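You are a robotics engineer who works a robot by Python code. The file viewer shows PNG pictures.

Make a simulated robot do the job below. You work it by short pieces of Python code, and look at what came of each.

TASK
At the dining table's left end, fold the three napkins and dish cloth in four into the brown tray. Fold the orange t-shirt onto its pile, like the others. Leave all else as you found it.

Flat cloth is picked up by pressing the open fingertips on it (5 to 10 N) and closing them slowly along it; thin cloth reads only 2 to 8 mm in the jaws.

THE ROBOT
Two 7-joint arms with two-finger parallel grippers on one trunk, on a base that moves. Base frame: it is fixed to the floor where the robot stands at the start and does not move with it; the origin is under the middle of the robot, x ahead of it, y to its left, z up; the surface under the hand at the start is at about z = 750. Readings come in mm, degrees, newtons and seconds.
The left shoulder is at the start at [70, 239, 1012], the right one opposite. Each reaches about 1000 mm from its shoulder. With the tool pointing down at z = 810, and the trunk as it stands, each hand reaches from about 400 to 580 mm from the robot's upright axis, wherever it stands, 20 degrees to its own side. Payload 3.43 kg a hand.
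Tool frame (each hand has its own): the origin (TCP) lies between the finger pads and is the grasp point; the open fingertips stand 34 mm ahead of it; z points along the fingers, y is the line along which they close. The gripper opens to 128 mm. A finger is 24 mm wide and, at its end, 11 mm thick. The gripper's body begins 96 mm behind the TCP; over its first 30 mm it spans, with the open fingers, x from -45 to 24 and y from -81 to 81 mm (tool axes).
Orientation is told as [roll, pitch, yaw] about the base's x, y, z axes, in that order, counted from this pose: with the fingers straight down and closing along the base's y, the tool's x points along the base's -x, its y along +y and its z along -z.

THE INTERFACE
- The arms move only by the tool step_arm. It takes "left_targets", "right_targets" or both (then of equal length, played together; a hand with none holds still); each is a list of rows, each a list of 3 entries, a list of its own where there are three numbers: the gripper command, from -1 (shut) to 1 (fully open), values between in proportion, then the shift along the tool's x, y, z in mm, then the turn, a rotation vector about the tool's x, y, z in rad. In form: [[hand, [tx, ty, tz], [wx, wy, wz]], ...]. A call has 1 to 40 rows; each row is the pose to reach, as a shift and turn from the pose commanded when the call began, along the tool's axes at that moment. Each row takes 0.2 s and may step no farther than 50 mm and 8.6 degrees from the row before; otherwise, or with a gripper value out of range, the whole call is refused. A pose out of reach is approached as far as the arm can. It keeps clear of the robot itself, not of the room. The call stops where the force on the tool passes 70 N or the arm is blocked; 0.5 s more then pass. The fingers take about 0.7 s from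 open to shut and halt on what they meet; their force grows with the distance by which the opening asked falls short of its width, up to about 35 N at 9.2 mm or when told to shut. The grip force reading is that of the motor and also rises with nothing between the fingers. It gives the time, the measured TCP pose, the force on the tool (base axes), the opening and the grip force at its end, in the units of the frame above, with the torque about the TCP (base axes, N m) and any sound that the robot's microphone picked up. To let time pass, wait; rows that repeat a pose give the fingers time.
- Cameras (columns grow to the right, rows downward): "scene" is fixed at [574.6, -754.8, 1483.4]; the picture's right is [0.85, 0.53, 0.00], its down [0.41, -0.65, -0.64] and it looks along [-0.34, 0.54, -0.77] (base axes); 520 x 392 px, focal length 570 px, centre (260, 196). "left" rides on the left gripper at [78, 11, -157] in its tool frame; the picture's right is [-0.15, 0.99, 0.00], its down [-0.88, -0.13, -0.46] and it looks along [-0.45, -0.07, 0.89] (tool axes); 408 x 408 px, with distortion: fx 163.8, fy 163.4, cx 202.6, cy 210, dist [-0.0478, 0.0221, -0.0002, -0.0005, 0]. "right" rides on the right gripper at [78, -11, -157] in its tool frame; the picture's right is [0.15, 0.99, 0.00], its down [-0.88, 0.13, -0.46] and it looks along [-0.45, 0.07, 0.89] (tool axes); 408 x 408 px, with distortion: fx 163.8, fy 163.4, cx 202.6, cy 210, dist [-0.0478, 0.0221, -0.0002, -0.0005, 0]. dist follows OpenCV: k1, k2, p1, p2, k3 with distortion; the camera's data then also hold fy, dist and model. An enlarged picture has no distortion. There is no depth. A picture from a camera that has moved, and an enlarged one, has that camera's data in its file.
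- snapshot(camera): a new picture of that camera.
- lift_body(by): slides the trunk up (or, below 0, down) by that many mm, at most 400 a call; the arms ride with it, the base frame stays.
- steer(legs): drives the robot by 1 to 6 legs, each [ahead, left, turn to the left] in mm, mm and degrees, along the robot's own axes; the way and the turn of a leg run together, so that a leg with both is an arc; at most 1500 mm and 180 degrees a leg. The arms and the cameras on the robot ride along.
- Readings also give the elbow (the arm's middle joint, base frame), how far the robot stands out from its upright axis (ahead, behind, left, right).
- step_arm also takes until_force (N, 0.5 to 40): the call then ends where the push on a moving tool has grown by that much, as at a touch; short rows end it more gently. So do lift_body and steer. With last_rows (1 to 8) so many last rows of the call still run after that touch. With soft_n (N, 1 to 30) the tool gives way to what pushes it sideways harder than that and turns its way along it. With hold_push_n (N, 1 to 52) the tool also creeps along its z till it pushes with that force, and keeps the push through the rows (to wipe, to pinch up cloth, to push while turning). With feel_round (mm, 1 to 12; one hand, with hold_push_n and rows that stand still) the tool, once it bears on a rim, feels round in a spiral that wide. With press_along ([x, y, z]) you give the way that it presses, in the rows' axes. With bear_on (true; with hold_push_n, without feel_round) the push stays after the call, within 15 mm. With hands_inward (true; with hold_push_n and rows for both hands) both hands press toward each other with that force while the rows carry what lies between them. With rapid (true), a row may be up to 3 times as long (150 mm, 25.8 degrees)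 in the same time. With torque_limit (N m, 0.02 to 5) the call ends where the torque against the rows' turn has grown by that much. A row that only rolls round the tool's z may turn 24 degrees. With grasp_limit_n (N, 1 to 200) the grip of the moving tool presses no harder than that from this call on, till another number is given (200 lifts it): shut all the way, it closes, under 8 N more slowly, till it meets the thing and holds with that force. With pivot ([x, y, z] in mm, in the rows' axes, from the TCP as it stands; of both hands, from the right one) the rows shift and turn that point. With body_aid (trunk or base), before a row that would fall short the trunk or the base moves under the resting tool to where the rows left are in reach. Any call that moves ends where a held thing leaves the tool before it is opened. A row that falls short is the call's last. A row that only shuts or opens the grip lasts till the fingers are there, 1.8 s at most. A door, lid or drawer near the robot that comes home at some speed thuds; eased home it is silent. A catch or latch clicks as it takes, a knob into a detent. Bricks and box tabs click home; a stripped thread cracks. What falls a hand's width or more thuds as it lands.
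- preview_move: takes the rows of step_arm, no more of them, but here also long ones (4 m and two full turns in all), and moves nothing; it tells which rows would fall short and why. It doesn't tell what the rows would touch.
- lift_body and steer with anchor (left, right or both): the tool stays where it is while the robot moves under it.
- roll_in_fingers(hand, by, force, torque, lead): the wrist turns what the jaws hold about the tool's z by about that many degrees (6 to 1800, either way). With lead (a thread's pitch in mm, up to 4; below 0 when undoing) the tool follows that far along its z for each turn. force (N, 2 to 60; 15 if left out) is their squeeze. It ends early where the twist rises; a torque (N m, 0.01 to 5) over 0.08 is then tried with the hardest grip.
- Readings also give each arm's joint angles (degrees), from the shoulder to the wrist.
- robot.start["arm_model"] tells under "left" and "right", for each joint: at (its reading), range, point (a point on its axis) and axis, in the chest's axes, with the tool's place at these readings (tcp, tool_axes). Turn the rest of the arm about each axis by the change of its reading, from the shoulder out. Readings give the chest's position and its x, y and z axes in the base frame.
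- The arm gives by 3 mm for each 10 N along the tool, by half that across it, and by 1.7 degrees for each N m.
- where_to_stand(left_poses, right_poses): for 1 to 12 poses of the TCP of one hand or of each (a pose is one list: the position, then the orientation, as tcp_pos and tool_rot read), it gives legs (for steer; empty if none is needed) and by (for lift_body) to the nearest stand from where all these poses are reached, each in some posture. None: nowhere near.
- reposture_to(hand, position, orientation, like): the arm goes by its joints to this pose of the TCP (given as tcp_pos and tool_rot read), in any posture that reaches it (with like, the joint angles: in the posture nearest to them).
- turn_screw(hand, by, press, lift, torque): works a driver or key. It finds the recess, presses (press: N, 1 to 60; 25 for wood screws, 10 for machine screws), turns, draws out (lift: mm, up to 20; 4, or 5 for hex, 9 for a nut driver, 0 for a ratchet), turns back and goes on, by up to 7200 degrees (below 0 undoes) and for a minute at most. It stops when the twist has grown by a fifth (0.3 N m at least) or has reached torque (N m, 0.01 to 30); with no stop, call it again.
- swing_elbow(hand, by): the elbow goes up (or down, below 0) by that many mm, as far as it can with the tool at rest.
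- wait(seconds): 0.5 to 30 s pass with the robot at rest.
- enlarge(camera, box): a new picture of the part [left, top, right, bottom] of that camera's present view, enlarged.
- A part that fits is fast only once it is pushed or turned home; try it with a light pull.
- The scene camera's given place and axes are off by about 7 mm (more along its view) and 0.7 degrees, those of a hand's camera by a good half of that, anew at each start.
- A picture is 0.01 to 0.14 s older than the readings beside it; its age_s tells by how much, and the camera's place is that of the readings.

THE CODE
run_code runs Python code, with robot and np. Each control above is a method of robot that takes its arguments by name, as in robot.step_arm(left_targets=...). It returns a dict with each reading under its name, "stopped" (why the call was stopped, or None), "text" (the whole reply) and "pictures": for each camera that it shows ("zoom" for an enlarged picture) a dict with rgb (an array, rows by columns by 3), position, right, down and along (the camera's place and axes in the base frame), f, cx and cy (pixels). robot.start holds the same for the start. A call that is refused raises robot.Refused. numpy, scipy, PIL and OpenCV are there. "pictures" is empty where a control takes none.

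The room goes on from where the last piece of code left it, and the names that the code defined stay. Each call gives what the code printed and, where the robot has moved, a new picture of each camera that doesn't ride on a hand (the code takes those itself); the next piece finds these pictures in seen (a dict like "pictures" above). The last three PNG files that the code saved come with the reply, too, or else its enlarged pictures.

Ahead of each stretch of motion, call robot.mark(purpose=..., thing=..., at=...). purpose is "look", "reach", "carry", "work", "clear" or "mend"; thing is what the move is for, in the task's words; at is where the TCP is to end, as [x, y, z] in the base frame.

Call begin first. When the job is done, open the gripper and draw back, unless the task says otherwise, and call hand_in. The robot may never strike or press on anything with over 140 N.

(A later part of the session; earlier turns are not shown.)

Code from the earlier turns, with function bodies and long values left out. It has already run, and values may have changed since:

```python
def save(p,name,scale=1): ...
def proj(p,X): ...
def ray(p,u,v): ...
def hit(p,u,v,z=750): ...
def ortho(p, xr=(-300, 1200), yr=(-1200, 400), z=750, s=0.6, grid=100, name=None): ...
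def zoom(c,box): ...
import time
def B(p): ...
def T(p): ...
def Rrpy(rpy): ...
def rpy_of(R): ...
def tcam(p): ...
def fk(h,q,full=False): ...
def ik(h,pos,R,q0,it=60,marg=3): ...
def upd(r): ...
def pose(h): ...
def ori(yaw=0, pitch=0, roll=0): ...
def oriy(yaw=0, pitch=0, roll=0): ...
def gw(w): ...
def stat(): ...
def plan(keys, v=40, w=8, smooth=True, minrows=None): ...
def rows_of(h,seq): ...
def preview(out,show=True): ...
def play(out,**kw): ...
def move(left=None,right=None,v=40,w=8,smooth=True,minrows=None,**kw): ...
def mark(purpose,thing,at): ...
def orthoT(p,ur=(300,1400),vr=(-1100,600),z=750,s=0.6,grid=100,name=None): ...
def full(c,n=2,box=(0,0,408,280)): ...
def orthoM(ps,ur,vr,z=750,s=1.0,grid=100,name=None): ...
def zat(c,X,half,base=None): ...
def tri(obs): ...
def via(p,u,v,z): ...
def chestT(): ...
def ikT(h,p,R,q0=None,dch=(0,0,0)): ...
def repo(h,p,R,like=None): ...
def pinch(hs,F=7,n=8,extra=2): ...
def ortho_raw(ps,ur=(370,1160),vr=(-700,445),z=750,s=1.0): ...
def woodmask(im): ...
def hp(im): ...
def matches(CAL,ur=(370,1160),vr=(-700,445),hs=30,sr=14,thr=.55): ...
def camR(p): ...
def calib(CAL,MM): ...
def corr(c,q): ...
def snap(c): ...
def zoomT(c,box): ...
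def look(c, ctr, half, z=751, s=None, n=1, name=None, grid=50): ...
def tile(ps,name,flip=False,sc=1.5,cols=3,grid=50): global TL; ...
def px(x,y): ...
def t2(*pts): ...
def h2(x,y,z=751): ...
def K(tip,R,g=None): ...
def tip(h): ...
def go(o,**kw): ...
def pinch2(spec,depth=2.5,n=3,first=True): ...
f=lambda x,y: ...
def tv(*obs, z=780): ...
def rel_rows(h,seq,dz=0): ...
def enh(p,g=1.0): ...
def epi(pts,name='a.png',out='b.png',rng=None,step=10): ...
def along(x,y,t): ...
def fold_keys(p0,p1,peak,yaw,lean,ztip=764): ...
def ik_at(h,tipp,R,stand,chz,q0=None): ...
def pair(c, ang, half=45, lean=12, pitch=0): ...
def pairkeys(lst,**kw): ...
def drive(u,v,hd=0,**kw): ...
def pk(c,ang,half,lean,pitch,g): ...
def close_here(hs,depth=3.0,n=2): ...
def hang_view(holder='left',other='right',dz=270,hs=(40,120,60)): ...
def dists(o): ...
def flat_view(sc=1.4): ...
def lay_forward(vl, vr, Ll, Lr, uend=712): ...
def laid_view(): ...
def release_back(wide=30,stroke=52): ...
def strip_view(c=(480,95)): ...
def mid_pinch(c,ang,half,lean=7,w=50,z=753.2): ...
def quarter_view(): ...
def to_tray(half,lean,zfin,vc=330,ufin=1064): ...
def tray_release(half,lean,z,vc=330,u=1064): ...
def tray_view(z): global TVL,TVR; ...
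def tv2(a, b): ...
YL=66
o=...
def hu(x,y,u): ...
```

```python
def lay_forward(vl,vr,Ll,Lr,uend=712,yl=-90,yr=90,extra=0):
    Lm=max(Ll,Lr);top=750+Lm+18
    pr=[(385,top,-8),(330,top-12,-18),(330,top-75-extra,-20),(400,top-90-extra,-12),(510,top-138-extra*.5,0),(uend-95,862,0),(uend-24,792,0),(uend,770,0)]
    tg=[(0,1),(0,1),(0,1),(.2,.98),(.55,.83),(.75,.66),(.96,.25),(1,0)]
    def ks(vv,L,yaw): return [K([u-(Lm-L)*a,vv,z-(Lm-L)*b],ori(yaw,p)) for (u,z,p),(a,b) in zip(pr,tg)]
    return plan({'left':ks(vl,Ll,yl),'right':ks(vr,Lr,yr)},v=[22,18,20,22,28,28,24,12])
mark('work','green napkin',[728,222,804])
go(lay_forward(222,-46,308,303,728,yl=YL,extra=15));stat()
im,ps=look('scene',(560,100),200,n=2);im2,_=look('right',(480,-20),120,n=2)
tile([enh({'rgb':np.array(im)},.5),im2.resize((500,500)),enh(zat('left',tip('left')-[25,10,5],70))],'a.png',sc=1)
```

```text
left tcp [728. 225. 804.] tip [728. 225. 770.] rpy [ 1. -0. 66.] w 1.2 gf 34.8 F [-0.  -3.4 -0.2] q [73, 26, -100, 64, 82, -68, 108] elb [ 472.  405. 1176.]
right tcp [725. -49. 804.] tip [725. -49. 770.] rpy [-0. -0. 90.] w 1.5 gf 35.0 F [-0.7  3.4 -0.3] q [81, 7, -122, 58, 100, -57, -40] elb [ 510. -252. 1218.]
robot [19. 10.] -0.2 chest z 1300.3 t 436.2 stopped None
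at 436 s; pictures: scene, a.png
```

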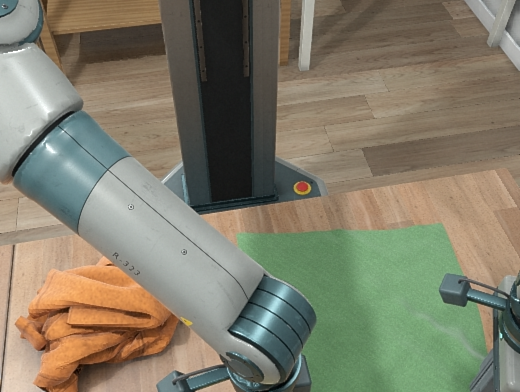

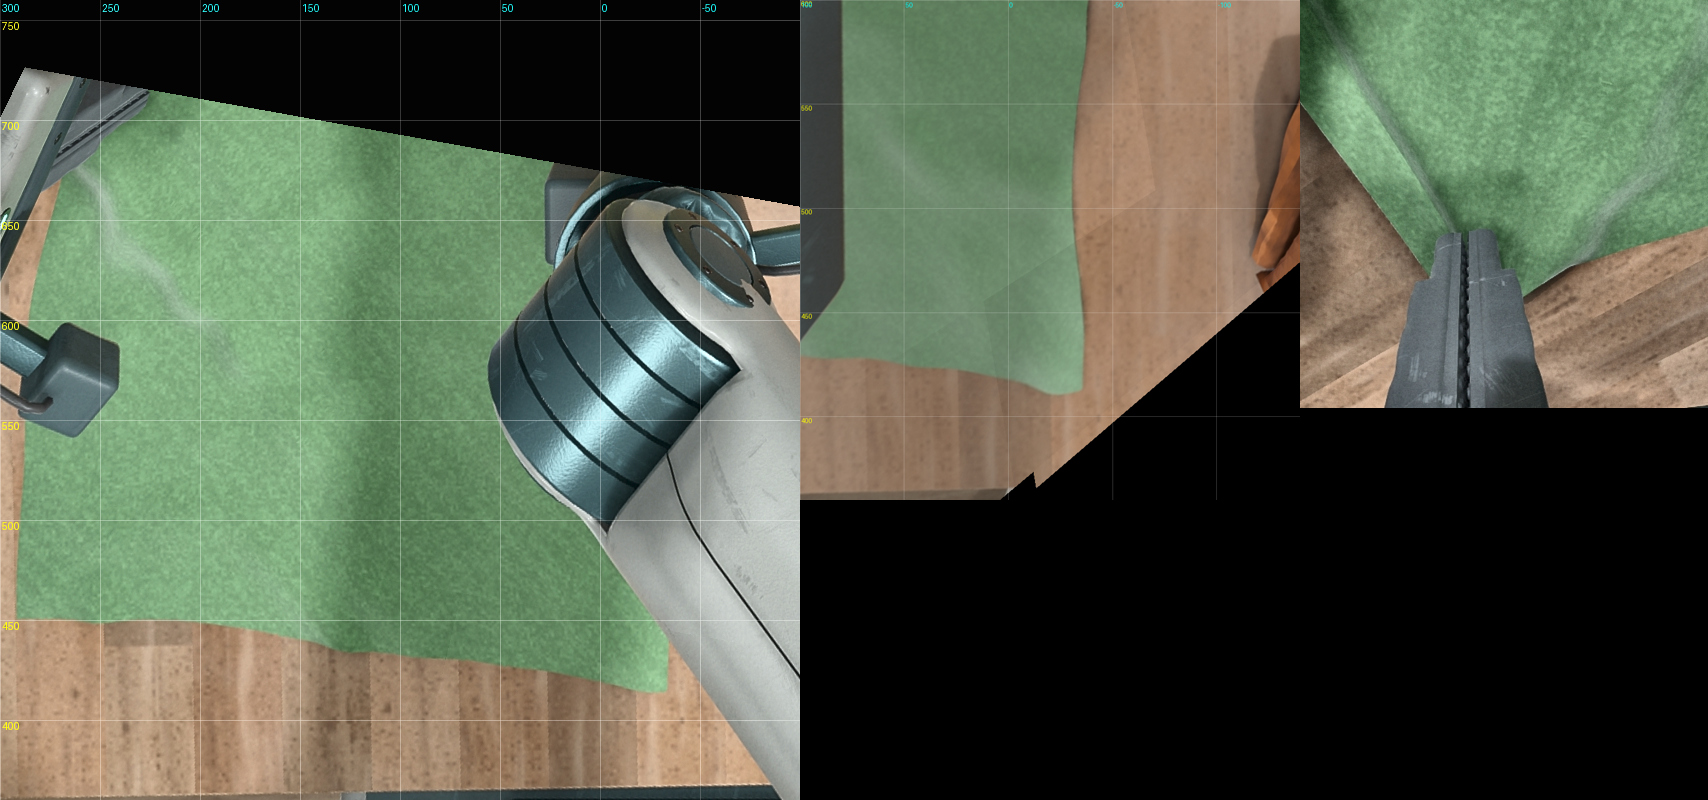

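```python
mark('work','green napkin',[465,250,795])
o=plan({'left':fold_keys(tip('left')[:2],[479,250],866,60,24),'right':fold_keys(tip('right')[:2],[435,-12],876,90,28)},v=[18,22,22,22,20,12]);dists(o)
go(o);stat()
def fold_view(c=(510,125)):
    im,ps=look('scene',c,190,n=2)
    tile([enh({'rgb':np.array(im)},.5),enh(zat('left',tip('left'),55)),enh(zat('right',tip('right'),55))],'a.png',sc=1)
fold_view()
```

```text
[274, 273, 273, 272, 272, 271, 271, 270, 270, 270, 269, 269, 268, 268, 268, 267, 267, 267, 266, 266, 266, 266, 266, 266]
left tcp [465. 249. 793.] tip [479. 249. 762.] rpy [-21. -12.  62.] w 1.2 gf 34.8 F [0.1 0.1 0.1] q [57, 51, -108, 129, 19, -74, 156] elb [ 333.  562. 1133.]
right tcp [419. -12. 793.] tip [435. -12. 763.] rpy [-28.   0.  90.] w 1.5 gf 35.0 F [-0.3 -1.6 -0.3] q [70, 8, -129, 123, 28, -89, 44] elb [ 486. -264. 1138.]
robot [19. 10.] -0.2 chest z 1300.4 t 442.1 stopped None
at 442 s; pictures: scene, a.png
```

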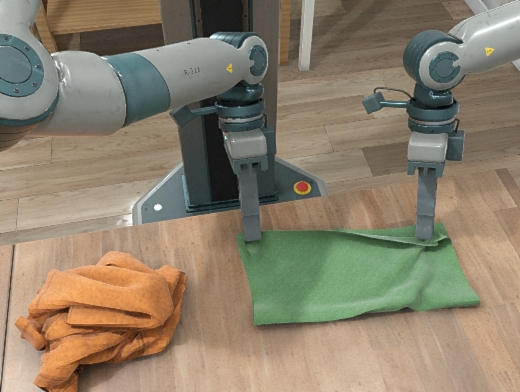

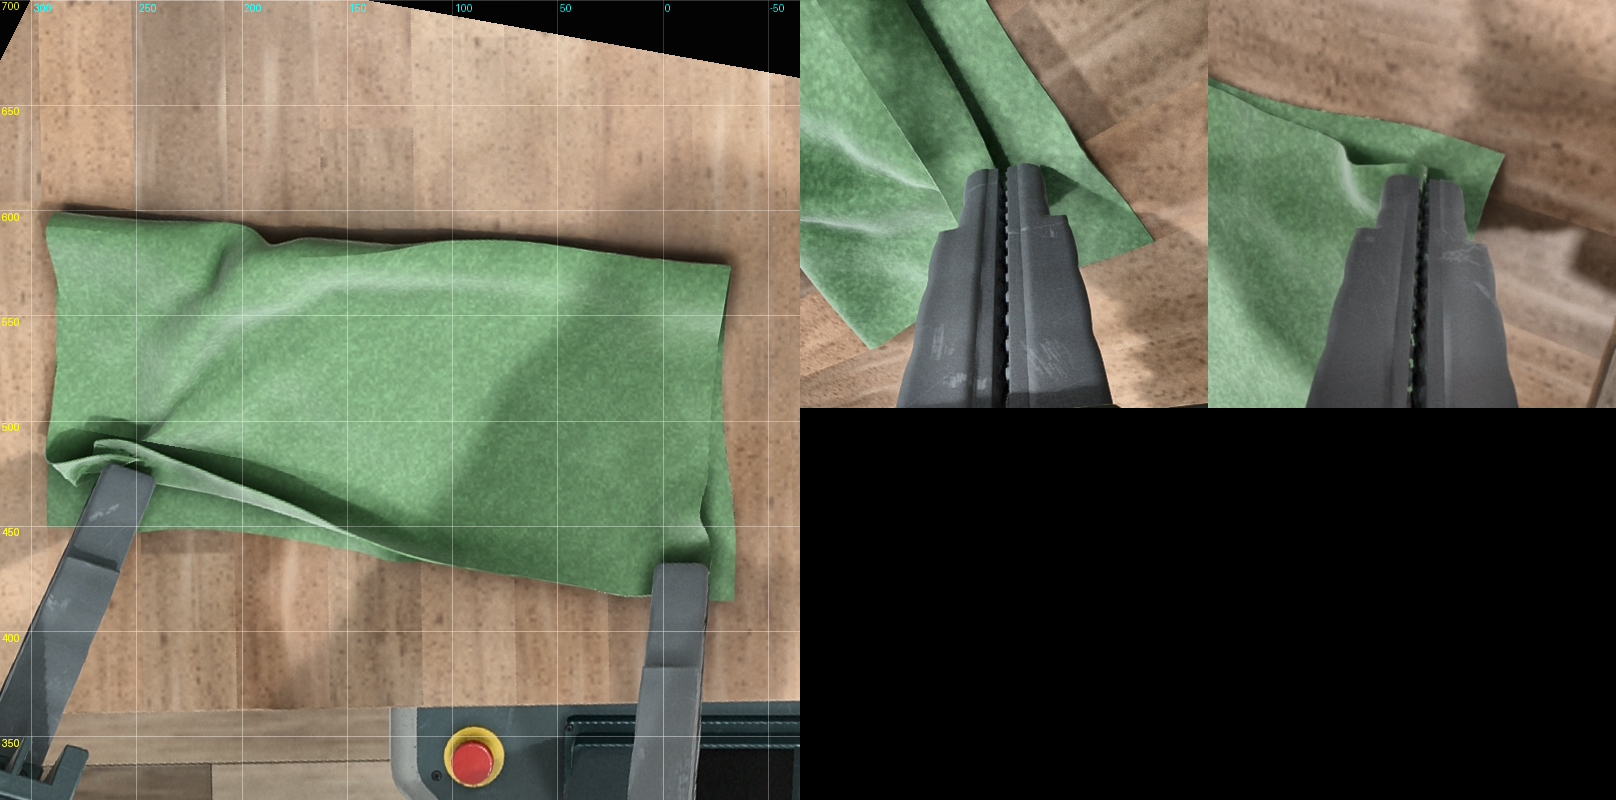

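```python
mark('clear','green napkin',[430,270,870])
go(plan({'left':[K([482,252,770],ori(68,10),gw(54)),K([484,260,757.5],ori(76,0),gw(54)),K([455,266,756.5],ori(76,0),gw(48)),K([408,276,756],ori(72,0),gw(44)),K([425,275,835],ori(55,0),gw(50))],
         'right':[K([435,-13,764],ori(90,20),gw(30)),K([432,-15,759],ori(90,10),gw(34)),K([412,-19,756.5],ori(90,2),gw(34)),K([382,-24,756],ori(90,0),gw(34)),K([410,-35,835],ori(90,0),gw(50))]},v=[10,10,10,14,30],minrows=[3,2,1,1,1]));stat()
strip_view((505,128))
```

```text
left tcp [425. 275. 869.] tip [425. 275. 835.] rpy [ 0. -0. 55.] w 50.4 gf 0.1 F [-0.2  0.4 -0.7] q [72, 56, -105, 131, 61, -75, 136] elb [ 343.  586. 1210.]
right tcp [410. -35. 869.] tip [410. -35. 835.] rpy [ 0. -0. 90.] w 50.1 gf 0.1 F [-1.  -0.7 -0.8] q [84, 18, -119, 125, 66, -69, 24] elb [ 502. -333. 1240.]
robot [19. 10.] -0.2 chest z 1300.3 t 445.8 stopped None
at 446 s; pictures: scene, a.png
```

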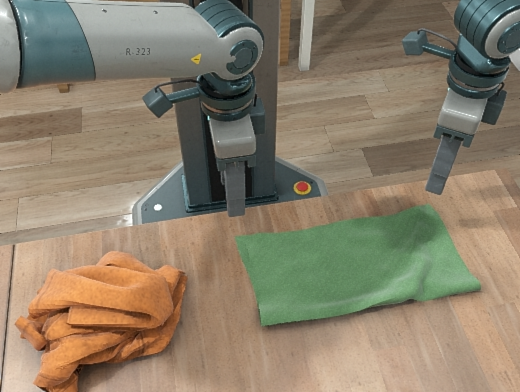

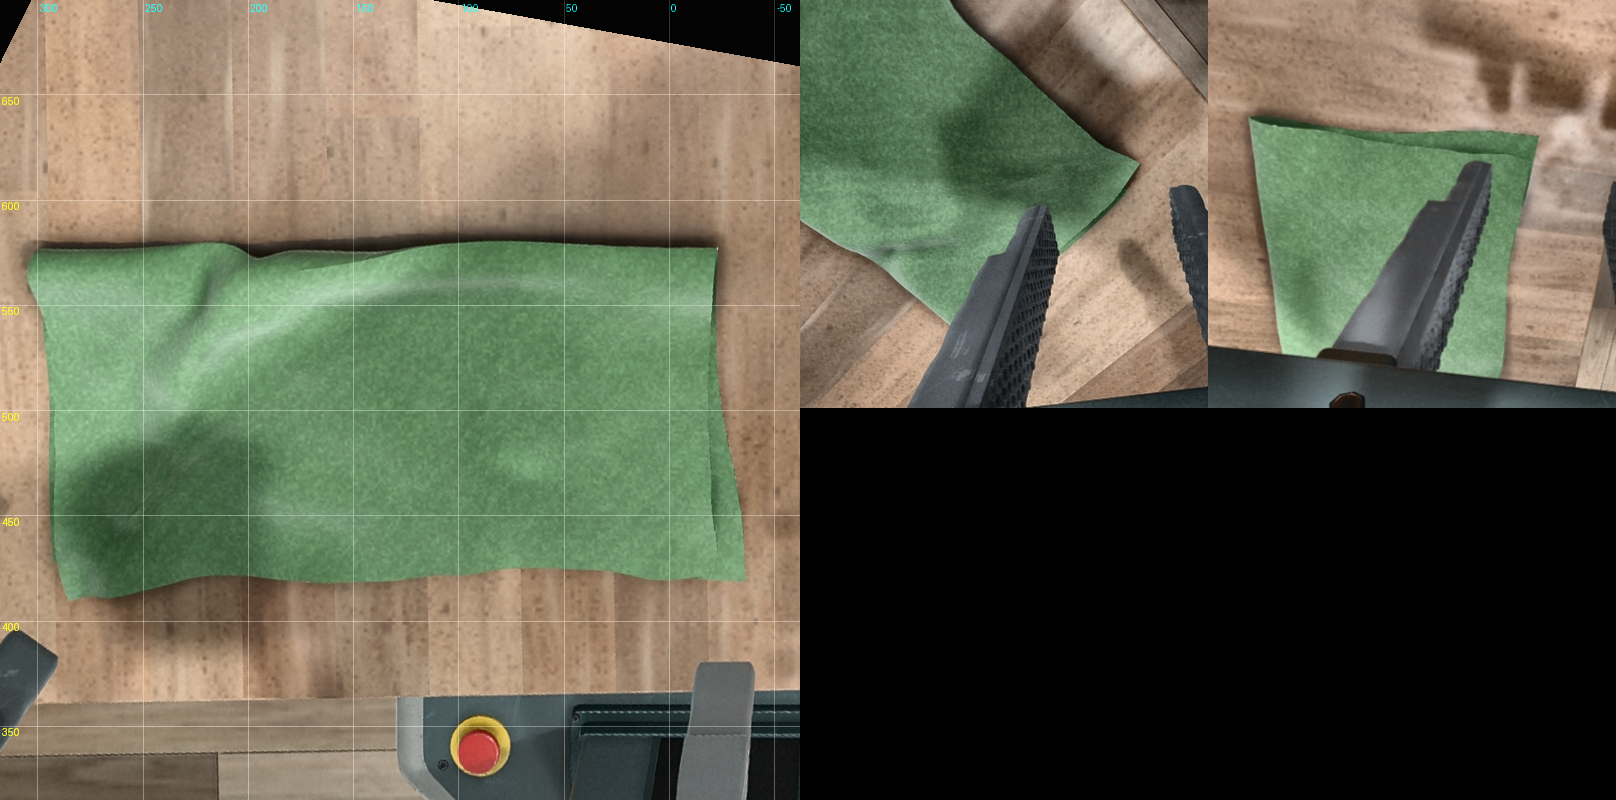

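```python
def mid_pinch(c,ang,half,lean=7,w=50,z=753.2,yl=-30):
    (pl,RL,_),(pr_,RR,_)=pair([c[0],c[1],780],ang,half,lean);tl=pl+34*RL[:,2];tr=pr_+34*RR[:,2]
    go(plan({'left':[K([tl[0]-8,tl[1]+70,825],oriy(ang+yl,lean),gw(w)),K(tl,RL,gw(w))],'right':[K([tr[0],tr[1]-80,835],oriy(ang+150,lean),gw(w)),K(tr,RR,gw(w))]},v=30))
    pinch2({'left':(tl[0],tl[1],z,RL,w),'right':(tr[0],tr[1],z+.8,RR,w)},n=3,depth=3);stat()
    tile([enh(zat('left',tip('left')+[-8,0,8],40)),enh(zat('right',tip('right')+[8,0,8],40))],'a.png',sc=1.4)
mark('reach','green napkin',[437,132,787])
mid_pinch((499,135),3,58,w=54,yl=20)
```

```text
left tcp [437. 131. 787.] tip [441. 131. 753.] rpy [-0. -7.  3.] w 6.9 gf 28.5 F [ 0.5 -0.1  5.9] q [68, 31, -114, 122, 46, -74, 107] elb [ 441.  444. 1145.]
right tcp [561. 139. 786.] tip [557. 138. 752.] rpy [   0.   -7. -177.] w 8.1 gf 24.3 F [-1.9 -1.1  3.5] q [75, -8, -116, 66, 92, -65, -108] elb [ 493. -145. 1179.]
robot [19. 10.] -0.2 chest z 1301.5 t 457.4 stopped None
at 457 s; pictures: scene, a.png
```

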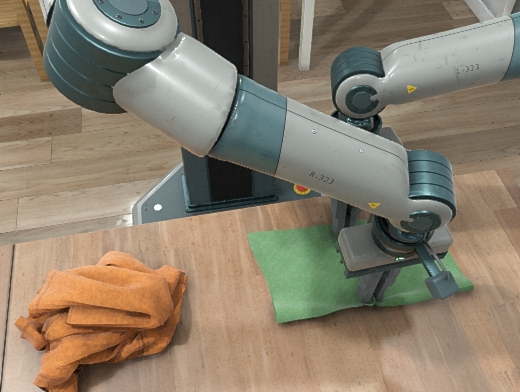

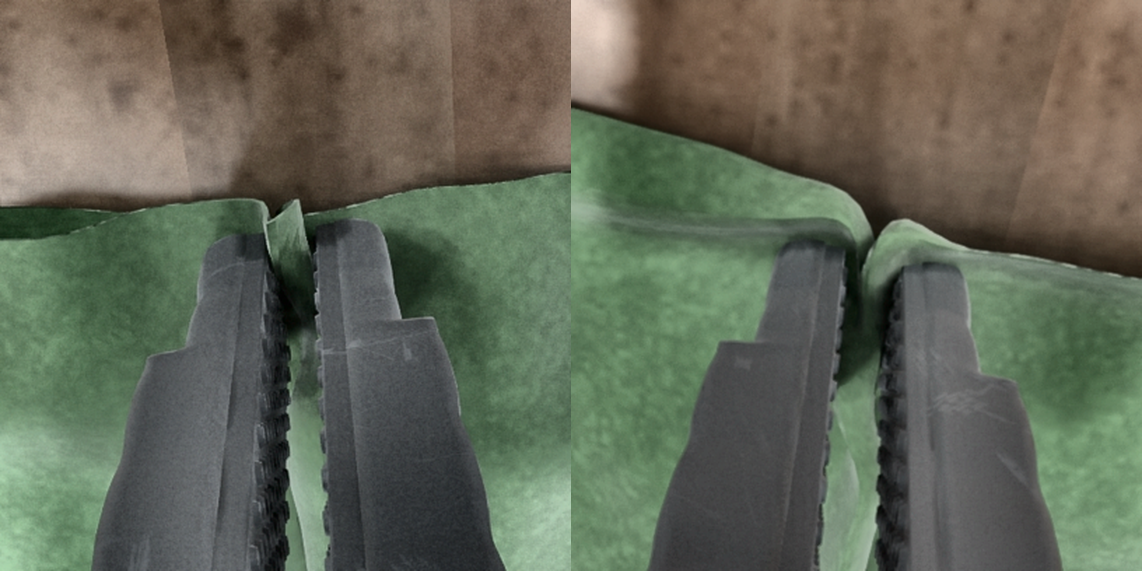

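```python
stat()
pl=snap('left');pr=snap('right');ps=snap('scene')
tile([enh(pl),enh(pr)],'a.png',2)
```

```text
left tcp [437. 131. 787.] tip [441. 131. 753.] rpy [-0. -7.  3.] w 6.9 gf 28.5 F [ 0.5 -0.1  5.9] q [68, 31, -114, 122, 46, -74, 107] elb [ 441.  444. 1145.]
right tcp [561. 139. 786.] tip [557. 138. 752.] rpy [   0.   -7. -177.] w 8.1 gf 24.3 F [-1.9 -1.1  3.5] q [75, -8, -116, 66, 92, -65, -108] elb [ 493. -145. 1179.]
robot [19. 10.] -0.2 chest z 1301.5 t 457.4 stopped None
at 457 s; pictures: a.png
```

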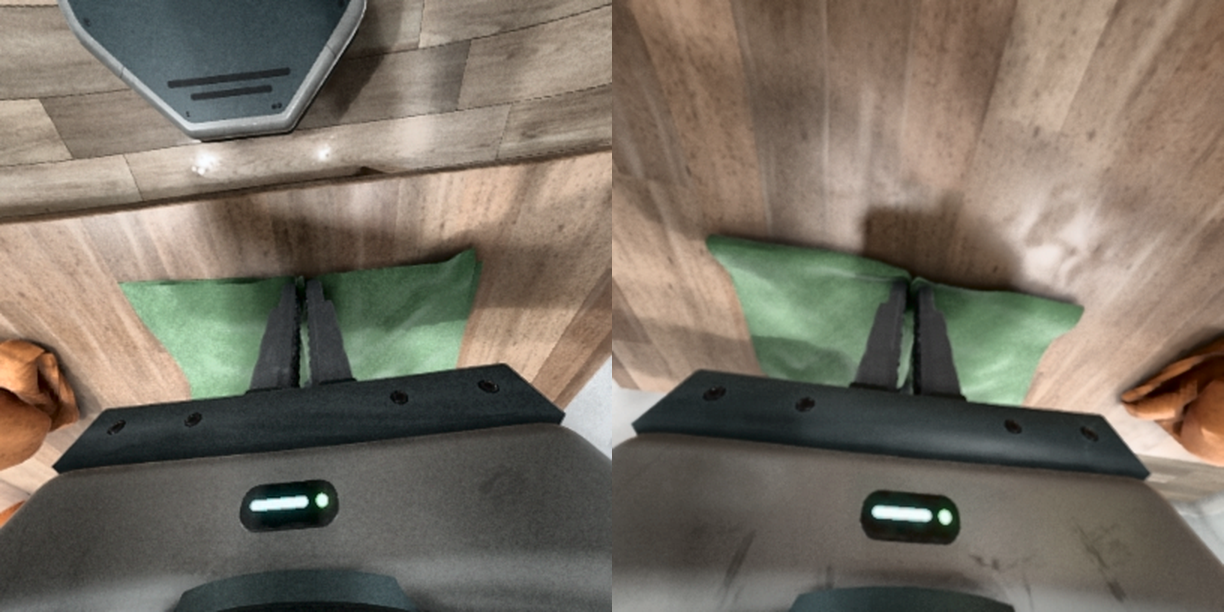

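```python
tile([enh(zat('left',tip('left')+[-10,0,6],26)),enh(zat('right',tip('right')+[10,0,6],26))],'a.png',sc=2)
```

```text
at 457 s; pictures: a.png
```

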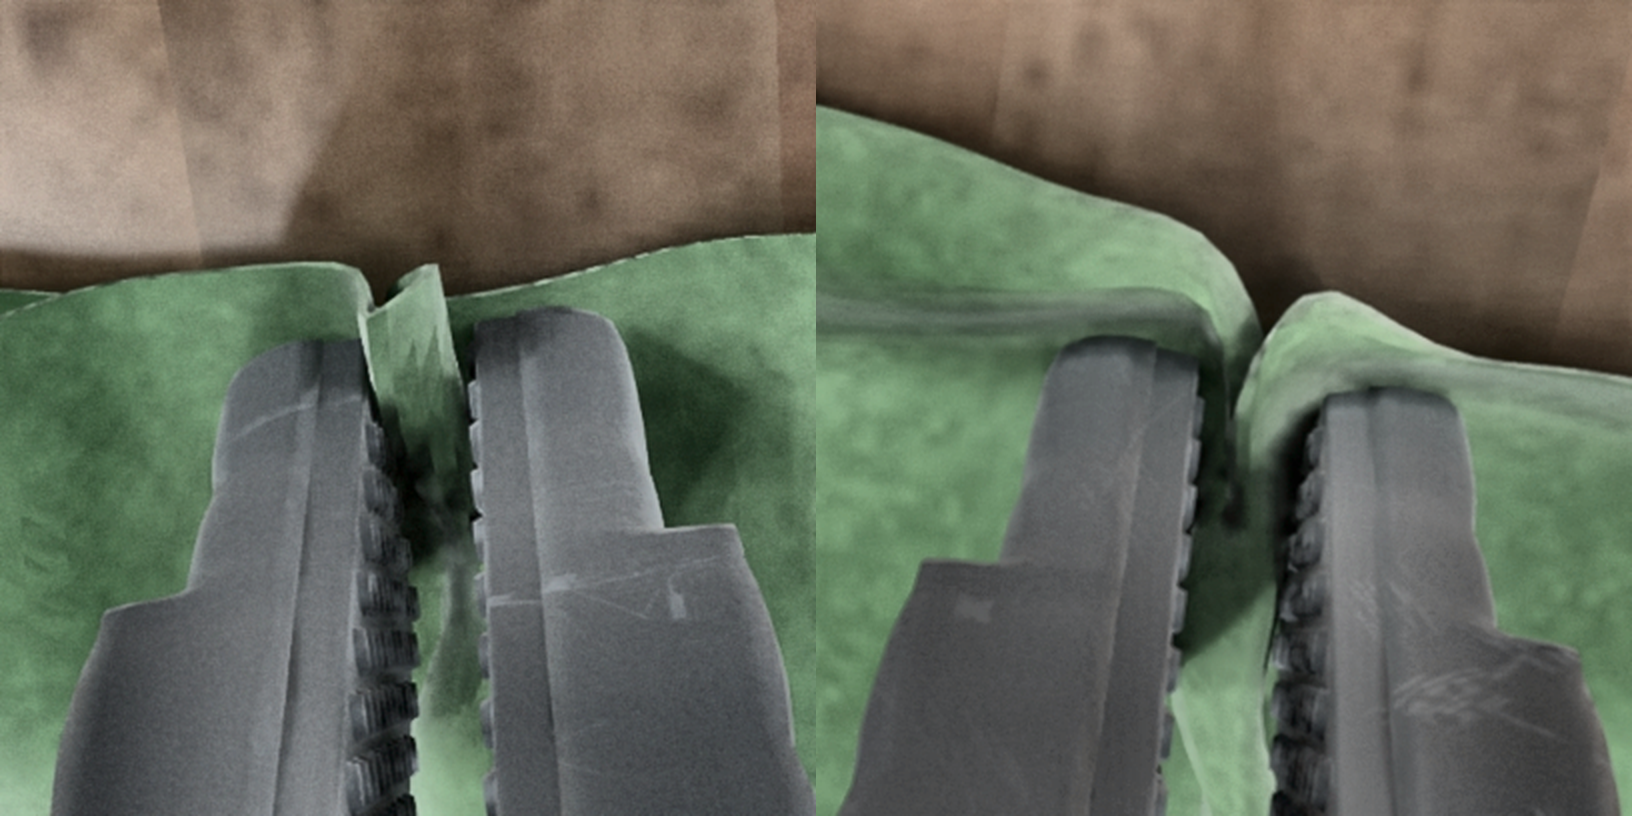

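```python
mark('work','green napkin',[502,133,830])
go(plan(pairkeys([([499,135,778],3),([502,133,830],3)],half=58.5,lean=7),v=[10,18],w=7));stat()
tile([enh(zat('left',tip('left')+[-10,0,-25],70)),enh(zat('scene',[499,135,790],130)),enh(zat('right',tip('right')+[10,0,-25],70))],'a.png',sc=1.4)
```

```text
left tcp [440. 130. 862.] tip [444. 130. 828.] rpy [ 0. -7.  3.] w 2.7 gf 13.8 F [ 1.1 -0.1 -0.5] q [76, 32, -112, 130, 54, -79, 109] elb [ 457.  447. 1194.]
right tcp [565. 135. 863.] tip [561. 135. 829.] rpy [  -0.   -7. -177.] w 8.1 gf 23.5 F [-2.2  0.3 -1. ] q [83, -5, -114, 75, 96, -67, -104] elb [ 510. -165. 1237.]
robot [19. 10.] -0.2 chest z 1300.7 t 459.2 stopped None
at 459 s; pictures: scene, a.png
```

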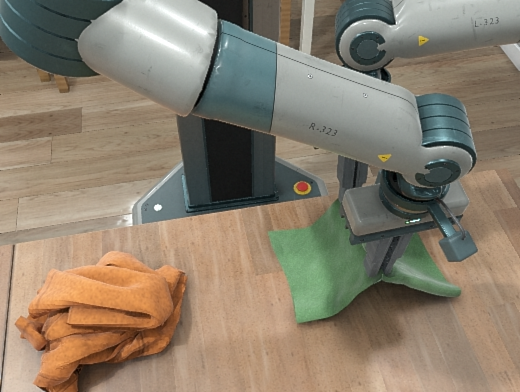

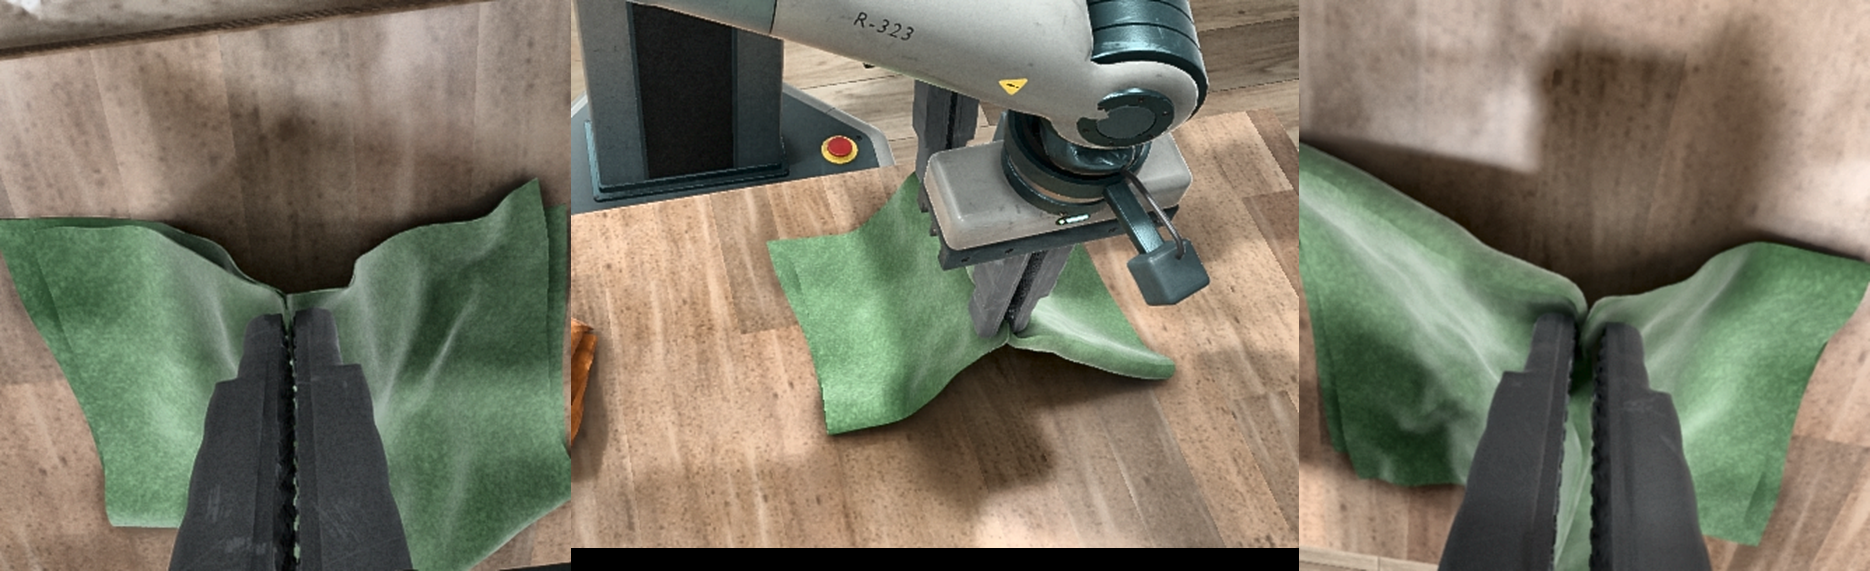

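```python
mark('work','green napkin',[560,101,1050])
go(plan(pairkeys([([506,129,875],3),([520,120,940],-10),([540,105,1000],-50),([560,101,1050],-90)],half=58.5,lean=7),v=[20,22,22,22],w=7));stat()
quarter_view()
```

```text
left tcp [ 562.  162. 1083.] tip [ 561.  158. 1049.] rpy [ -0.  -7. -90.] w 2.7 gf 13.0 F [-0.4  0.1 -0.3] q [100, 41, -100, 115, 97, -77, -16] elb [ 434.  503. 1355.]
right tcp [ 560.   39. 1083.] tip [ 560.   43. 1049.] rpy [-0. -7. 90.] w 3.3 gf 7.2 F [-0.3  0.7 -0.6] q [109, 14, -111, 105, 105, -63, -6] elb [ 493. -306. 1426.]
robot [19. 10.] -0.2 chest z 1301.2 t 463.6 stopped None
at 465 s; pictures: scene, a.png
```

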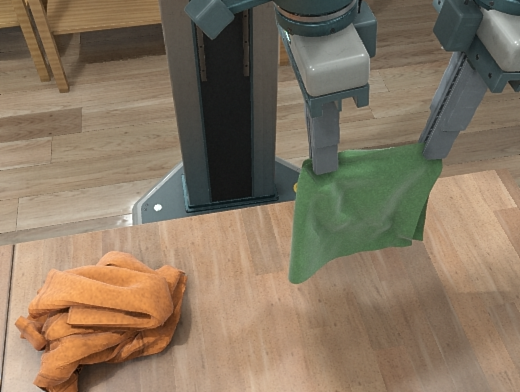

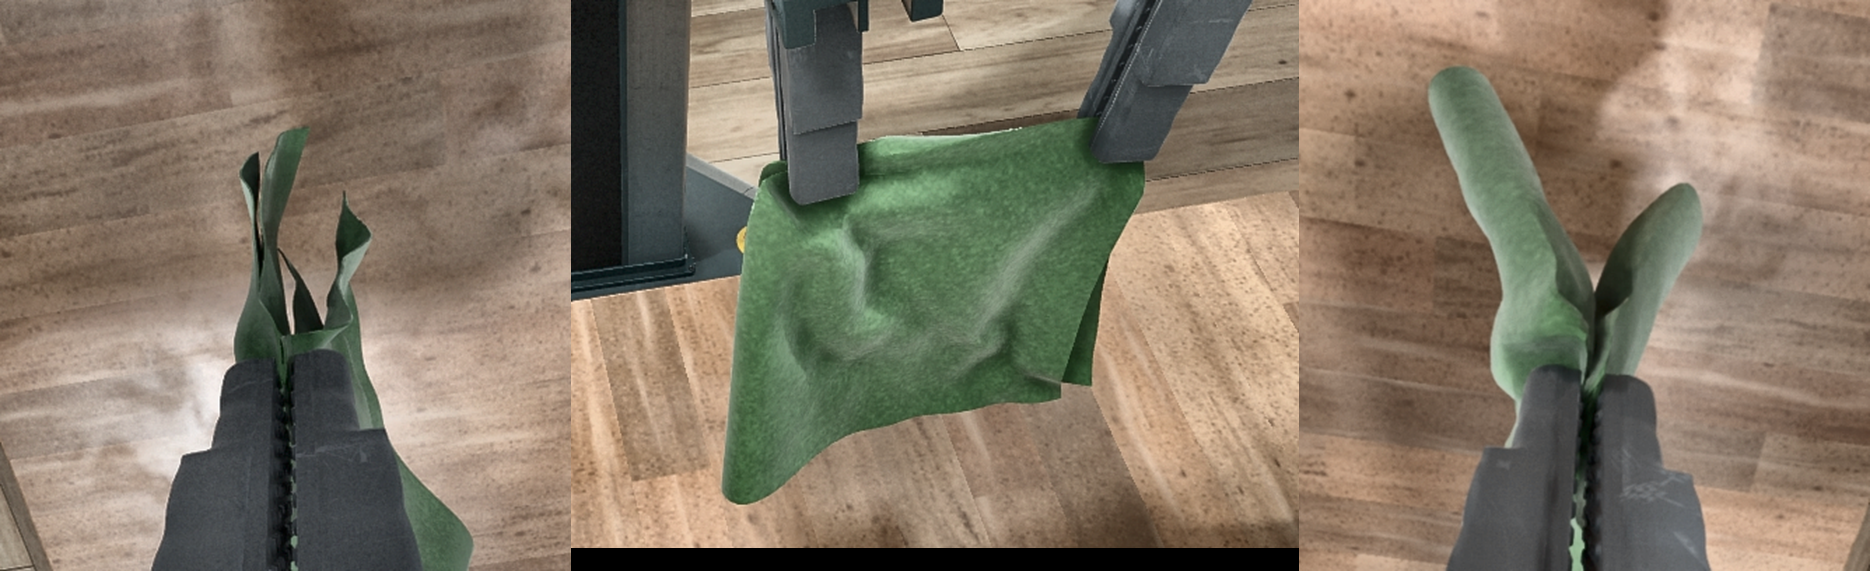

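```python
mark('carry','green napkin',[1064,330,786])
to_tray(58.5,7,786)
```

```text
left tcp [ 801.  399. 1002.] tip [801. 395. 969.] rpy [ -0.  -7. -89.] w 2.7 gf 13.8 F [ 0.6 -0.4 -0.3] q [104, 53, -99, 112, 103, -84, -46] elb [ 533.  633. 1242.]
right tcp [ 804.  273. 1003.] tip [803. 278. 969.] rpy [ 0. -7. 91.] w 3.3 gf 7.1 F [-1.2  0.9 -0.1] q [113, 0, -108, 95, 111, -64, 12] elb [ 844.  -80. 1336.]
robot [336.  -4.] 14.6 chest z 1177.3 t 472.6 stopped None
left tcp [1065.  392.  819.] tip [1066.  388.  786.] rpy [  3.  -7. -90.] w 2.7 gf 13.4 F [-0.4 -0.   0.3] q [84, 19, -98, 46, 99, -74, -79] elb [ 719.  460. 1125.]
right tcp [1065.  268.  818.] tip [1066.  272.  784.] rpy [-3. -7. 90.] w 3.3 gf 6.8 F [-1.7 -0.1  0.7] q [87, -8, -112, 38, 107, -67, -32] elb [ 852.  -24. 1140.]
robot [337.  -4.] 14.6 chest z 1175.9 t 478.5 stopped None
at 480 s; pictures: scene, a.png
```

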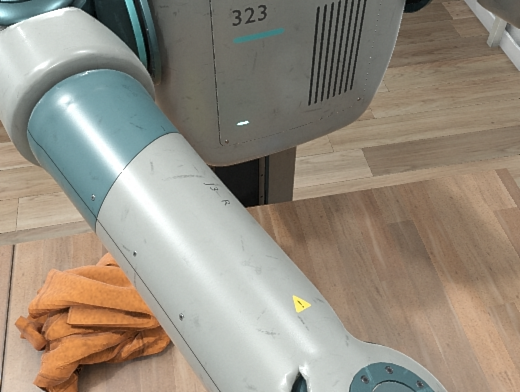

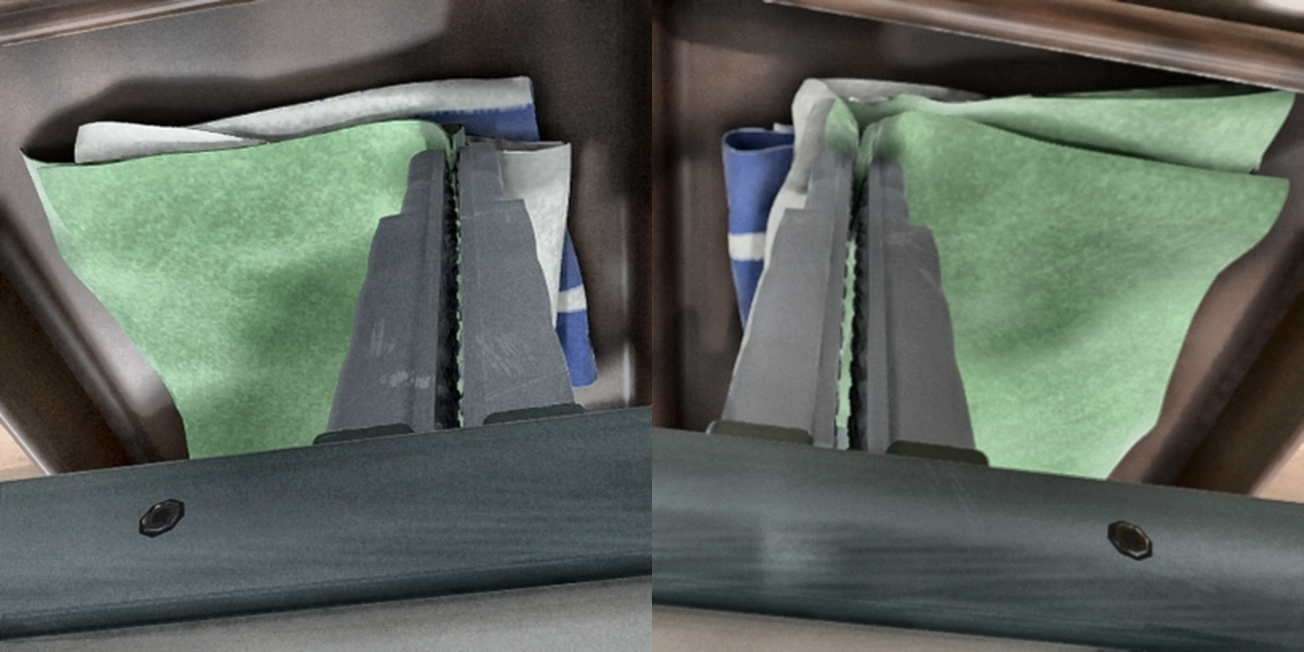

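```python
mark('clear','green napkin',[1010,330,895])
tray_release(58.5,7,785)
tray_view(780)
```

```text
left tcp [1009.  423.  928.] tip [1009.  415.  895.] rpy [  0. -14. -90.] w 119.7 gf 0.0 F [0.2 1.2 0.4] q [92, 31, -96, 61, 108, -82, -76] elb [ 670.  535. 1181.]
right tcp [1009.  236.  929.] tip [1009.  244.  896.] rpy [ -0. -14.  90.] w 120.3 gf 0.0 F [-1.2 -0.7 -0.8] q [100, 8, -111, 72, 110, -62, -17] elb [ 884. -131. 1239.]
robot [337.  -4.] 14.6 chest z 1172.8 t 485.0 stopped None
at 485 s; pictures: scene, a.png
```

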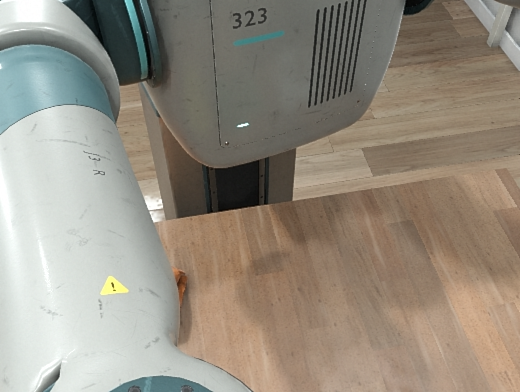

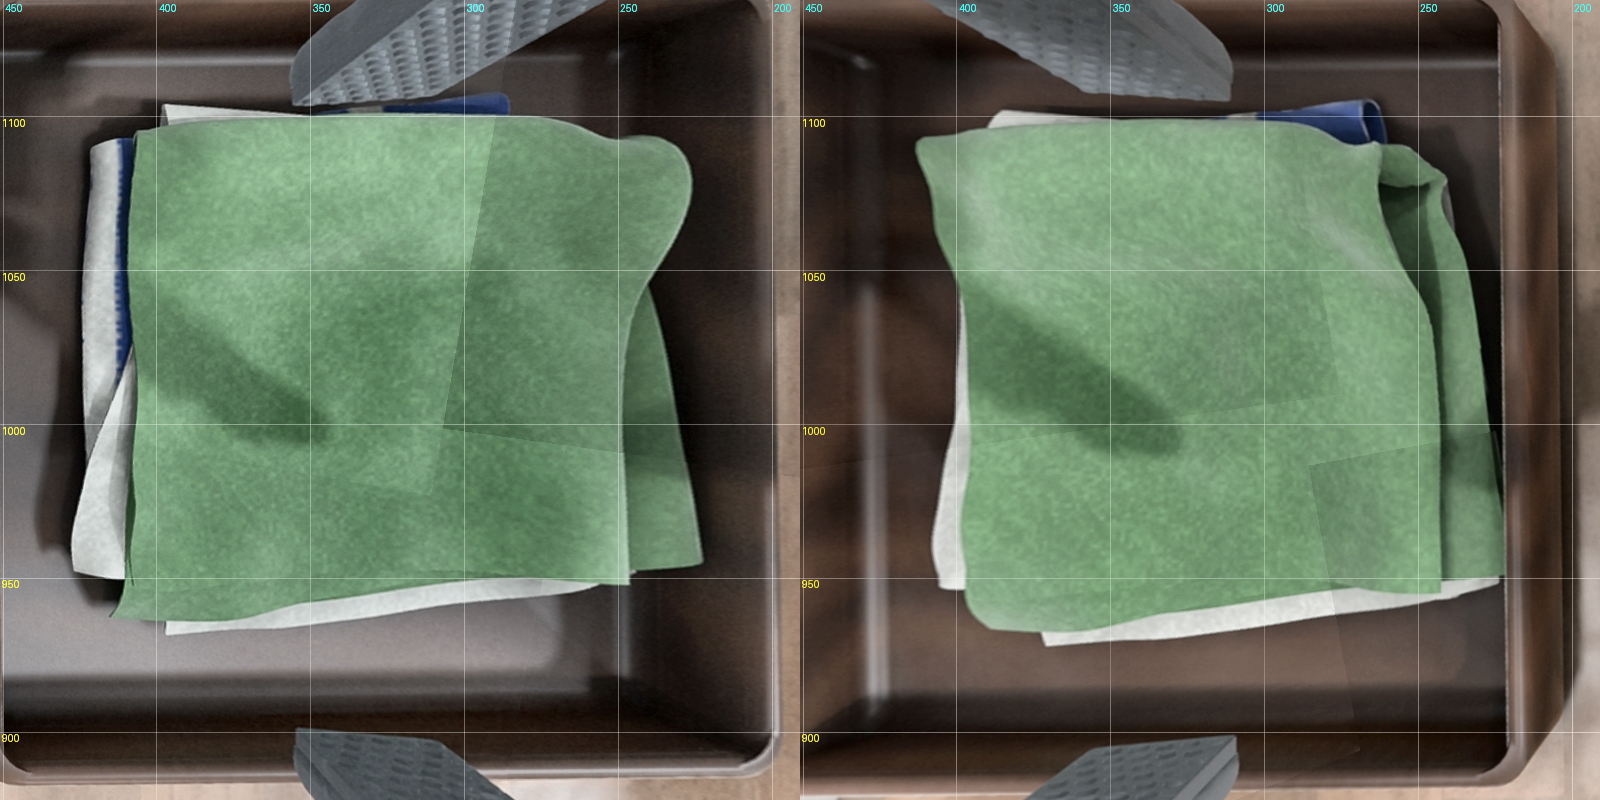

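```python
o=plan({'left':[K([985,330,935],oriy(-75,10),gw(90)),K([935,60,940],oriy(-30,3),gw(50)),K([918,-150,850],ori(13),gw(34))],
        'right':[K([960,90,950],oriy(90,10),gw(100)),K([880,-220,990],oriy(80,12),gw(80)),K([800,-420,985],oriy(70,20),gw(70))]},v=40,w=7)
print(preview(o));print(dists(o))
```

```text
preview: left hand would fall short: row 21 (row 21: joint 2 at its end (1 is at the shoulder); short by 4.0 mm and 1.0 degrees; no clear posture reaches the last pose from here; it does with the base 100.0 mm ahead and 0.0 to the left; it does with the tool turned by [-12.0, 8.0, 0.0] degrees about the base axes; with body_aid the robot looks for a place from which the rows are in reach)
{'stopped': None, 'text': 'left hand would fall short: row 21 (row 21: joint 2 at its end (1 is at the shoulder); short by 4.0 mm and 1.0 degrees; no clear posture reaches the last pose from here; it does with the base 100.0 mm ahead and 0.0 to the left; it does with the tool turned by [-12.0, 8.0, 0.0] degrees about the base axes; with body_aid the robot looks for a place from which the rows are in reach)', 'left hand would fall short': 'row 21 (row 21: joint 2 at its end (1 is at the shoulder); short by 4.0 mm and 1.0 degrees; no clear posture reaches the last pose from here; it does with the base 100.0 mm ahead and 0.0 to the left; it does with the tool turned by [-12.0, 8.0, 0.0] degrees about the base axes; with body_aid the robot looks for a place from which the rows are in reach)', 'pictures': {}}
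[187, 202, 216, 229, 242, 252, 261, 268, 273, 278, 281, 284, 287, 290, 292, 295, 299, 304, 310, 316, 324]
None
at 485 s; pictures: scene
```

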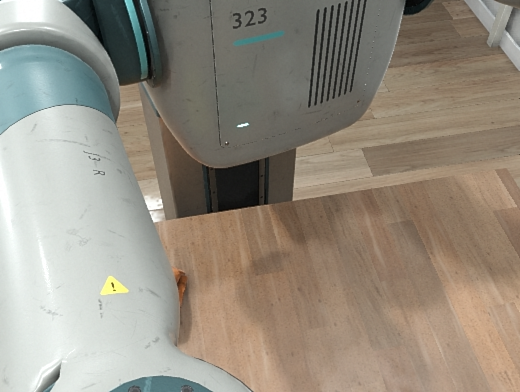

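```python
for hd in [5,0,-5,-10]:
    for st in [(337,-4),(300,-20)]:
        print(hd,st,ik_at('left',[922,-165,750],ori(13),(*st,hd),1175),ik_at('left',[922,-165,860],ori(13),(*st,hd),1175),ik_at('left',[870,-90,1090],ori(0),(*st,hd),1175))
print(robot.start['arm_model']['left'])
```

```text
5 (337, -4) ([76, -14, -96, 62, 79, -82, 86], True) ([86, -12, -92, 68, 87, -87, 88], True) ([107, -1, -84, 84, 107, -97, 82], True)
5 (300, -20) ([76, -14, -95, 55, 80, -81, 78], True) ([86, -13, -92, 61, 87, -87, 81], True) ([107, -1, -85, 79, 106, -98, 76], True)
0 (337, -4) ([76, -7, -95, 69, 79, -82, 90], True) ([86, -6, -92, 74, 87, -87, 93], True) ([107, 5, -84, 89, 107, -97, 86], True)
0 (300, -20) ([77, -7, -95, 62, 80, -81, 83], True) ([86, -5, -92, 68, 87, -87, 86], True) ([107, 6, -85, 84, 106, -98, 80], True)
-5 (337, -4) ([76, 0, -95, 75, 78, -82, 94], True) ([86, 1, -92, 79, 87, -87, 97], True) ([107, 11, -85, 94, 108, -97, 90], True)
-5 (300, -20) ([77, 0, -95, 69, 80, -81, 88], True) ([86, 2, -92, 74, 87, -87, 90], True) ([107, 12, -85, 89, 106, -99, 83], True)
-10 (337, -4) ([77, 7, -95, 80, 78, -82, 98], True) ([86, 8, -92, 85, 87, -87, 100], True) ([108, 17, -85, 98, 108, -98, 93], True)
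-10 (300, -20) ([77, 7, -94, 75, 79, -81, 92], True) ([86, 9, -92, 80, 87, -87, 94], True) ([107, 19, -86, 93, 107, -99, 87], True)
{'at': [101.73, 5.42, -85.47, 82.2, 100.8, -96.94, 77.95], 'range': [[-66.0, 170.0], [-23.0, 147.0], [-147.0, 147.0], [2.0, 144.0], [-164.0, 164.0], [-115.0, 115.0], [-172.0, 172.0]], 'point': [[66.5, 165.2, 0.3], [66.5, 241.4, 0.1], [191.6, 253.6, 26.6], [486.2, 249.6, 91.4], [539.7, 152.6, 111.1], [587.1, -69.5, 139.9], [587.4, -69.7, 84.9]], 'axis': [[0.0, -1.0, 0.0019], [-0.2067, 0.0019, 0.9784], [-0.974, -0.0948, -0.2056], [0.2133, -0.0804, -0.9737], [-0.2073, 0.9702, -0.1255], [-0.9778, -0.2095, -0.0045], [-0.0054, 0.0036, 1.0]], 'slides': [False, False, False, False, False, False, False], 'tcp': [588.4, -70.4, -96.1], 'tool_axes': [[-1.0, -0.0007, -0.0054], [-0.0007, 1.0, -0.0036], [0.0054, -0.0036, -1.0]]}
at 485 s; pictures: none, as the robot has not moved
```

```python
mark('reach','yellow napkin',[918,-150,884])
drive(325,-5,0);stat()
o=plan({'left':[K([1010,120,925],oriy(-65,8),gw(80)),K([950,-60,905],oriy(-20,2),gw(50)),K([918,-150,850],ori(13),gw(34))],
        'right':[K([1000,-110,945],oriy(78,12),gw(100)),K([900,-320,980],oriy(74,16),gw(80)),K([820,-430,975],oriy(70,20),gw(70))]},v=42,w=8)
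dists(o);go(o);stat()
im,YL=look('left',(900,-140),90,n=2,grid=20);im2,YR=look('right',(900,-140),90,n=2,grid=20)
tile([enh({'rgb':np.array(im)},.6),enh({'rgb':np.array(im2)},.6)],'a.png',sc=1)
```

```text
left tcp [1081.  239.  928.] tip [1079.  231.  895.] rpy [   0.  -14. -105.] w 119.7 gf 0.0 F [0.1 0.6 0.1] q [92, 31, -96, 61, 107, -82, -76] elb [ 780.  433. 1182.]
right tcp [1034.   58.  930.] tip [1036.   66.  897.] rpy [ -0. -14.  75.] w 120.3 gf 0.0 F [-1.2 -0.3 -0.3] q [100, 8, -111, 71, 110, -62, -17] elb [ 821. -266. 1238.]
robot [326.   1.] -0.0 chest z 1172.8 t 486.6 stopped None
[183, 196, 208, 220, 231, 240, 247, 254, 261, 268, 275, 283, 291, 301, 311, 322]
left tcp [ 919. -149.  884.] tip [ 919. -150.  850.] rpy [-0.  0. 13.] w 33.6 gf 0.1 F [-0.   1.  -0.1] q [97, -6, -108, 76, 101, -73, 91] elb [ 819.  166. 1212.]
right tcp [ 817. -442. 1004.] tip [ 821. -431.  973.] rpy [ -0. -20.  70.] w 69.3 gf 0.0 F [-1.1 -0.7 -0.6] q [118, 82, -112, 114, 108, -78, -40] elb [ 480. -659. 1205.]
robot [326.   1.] -0.0 chest z 1173.4 t 491.3 stopped None
at 491 s; pictures: scene, a.png
```

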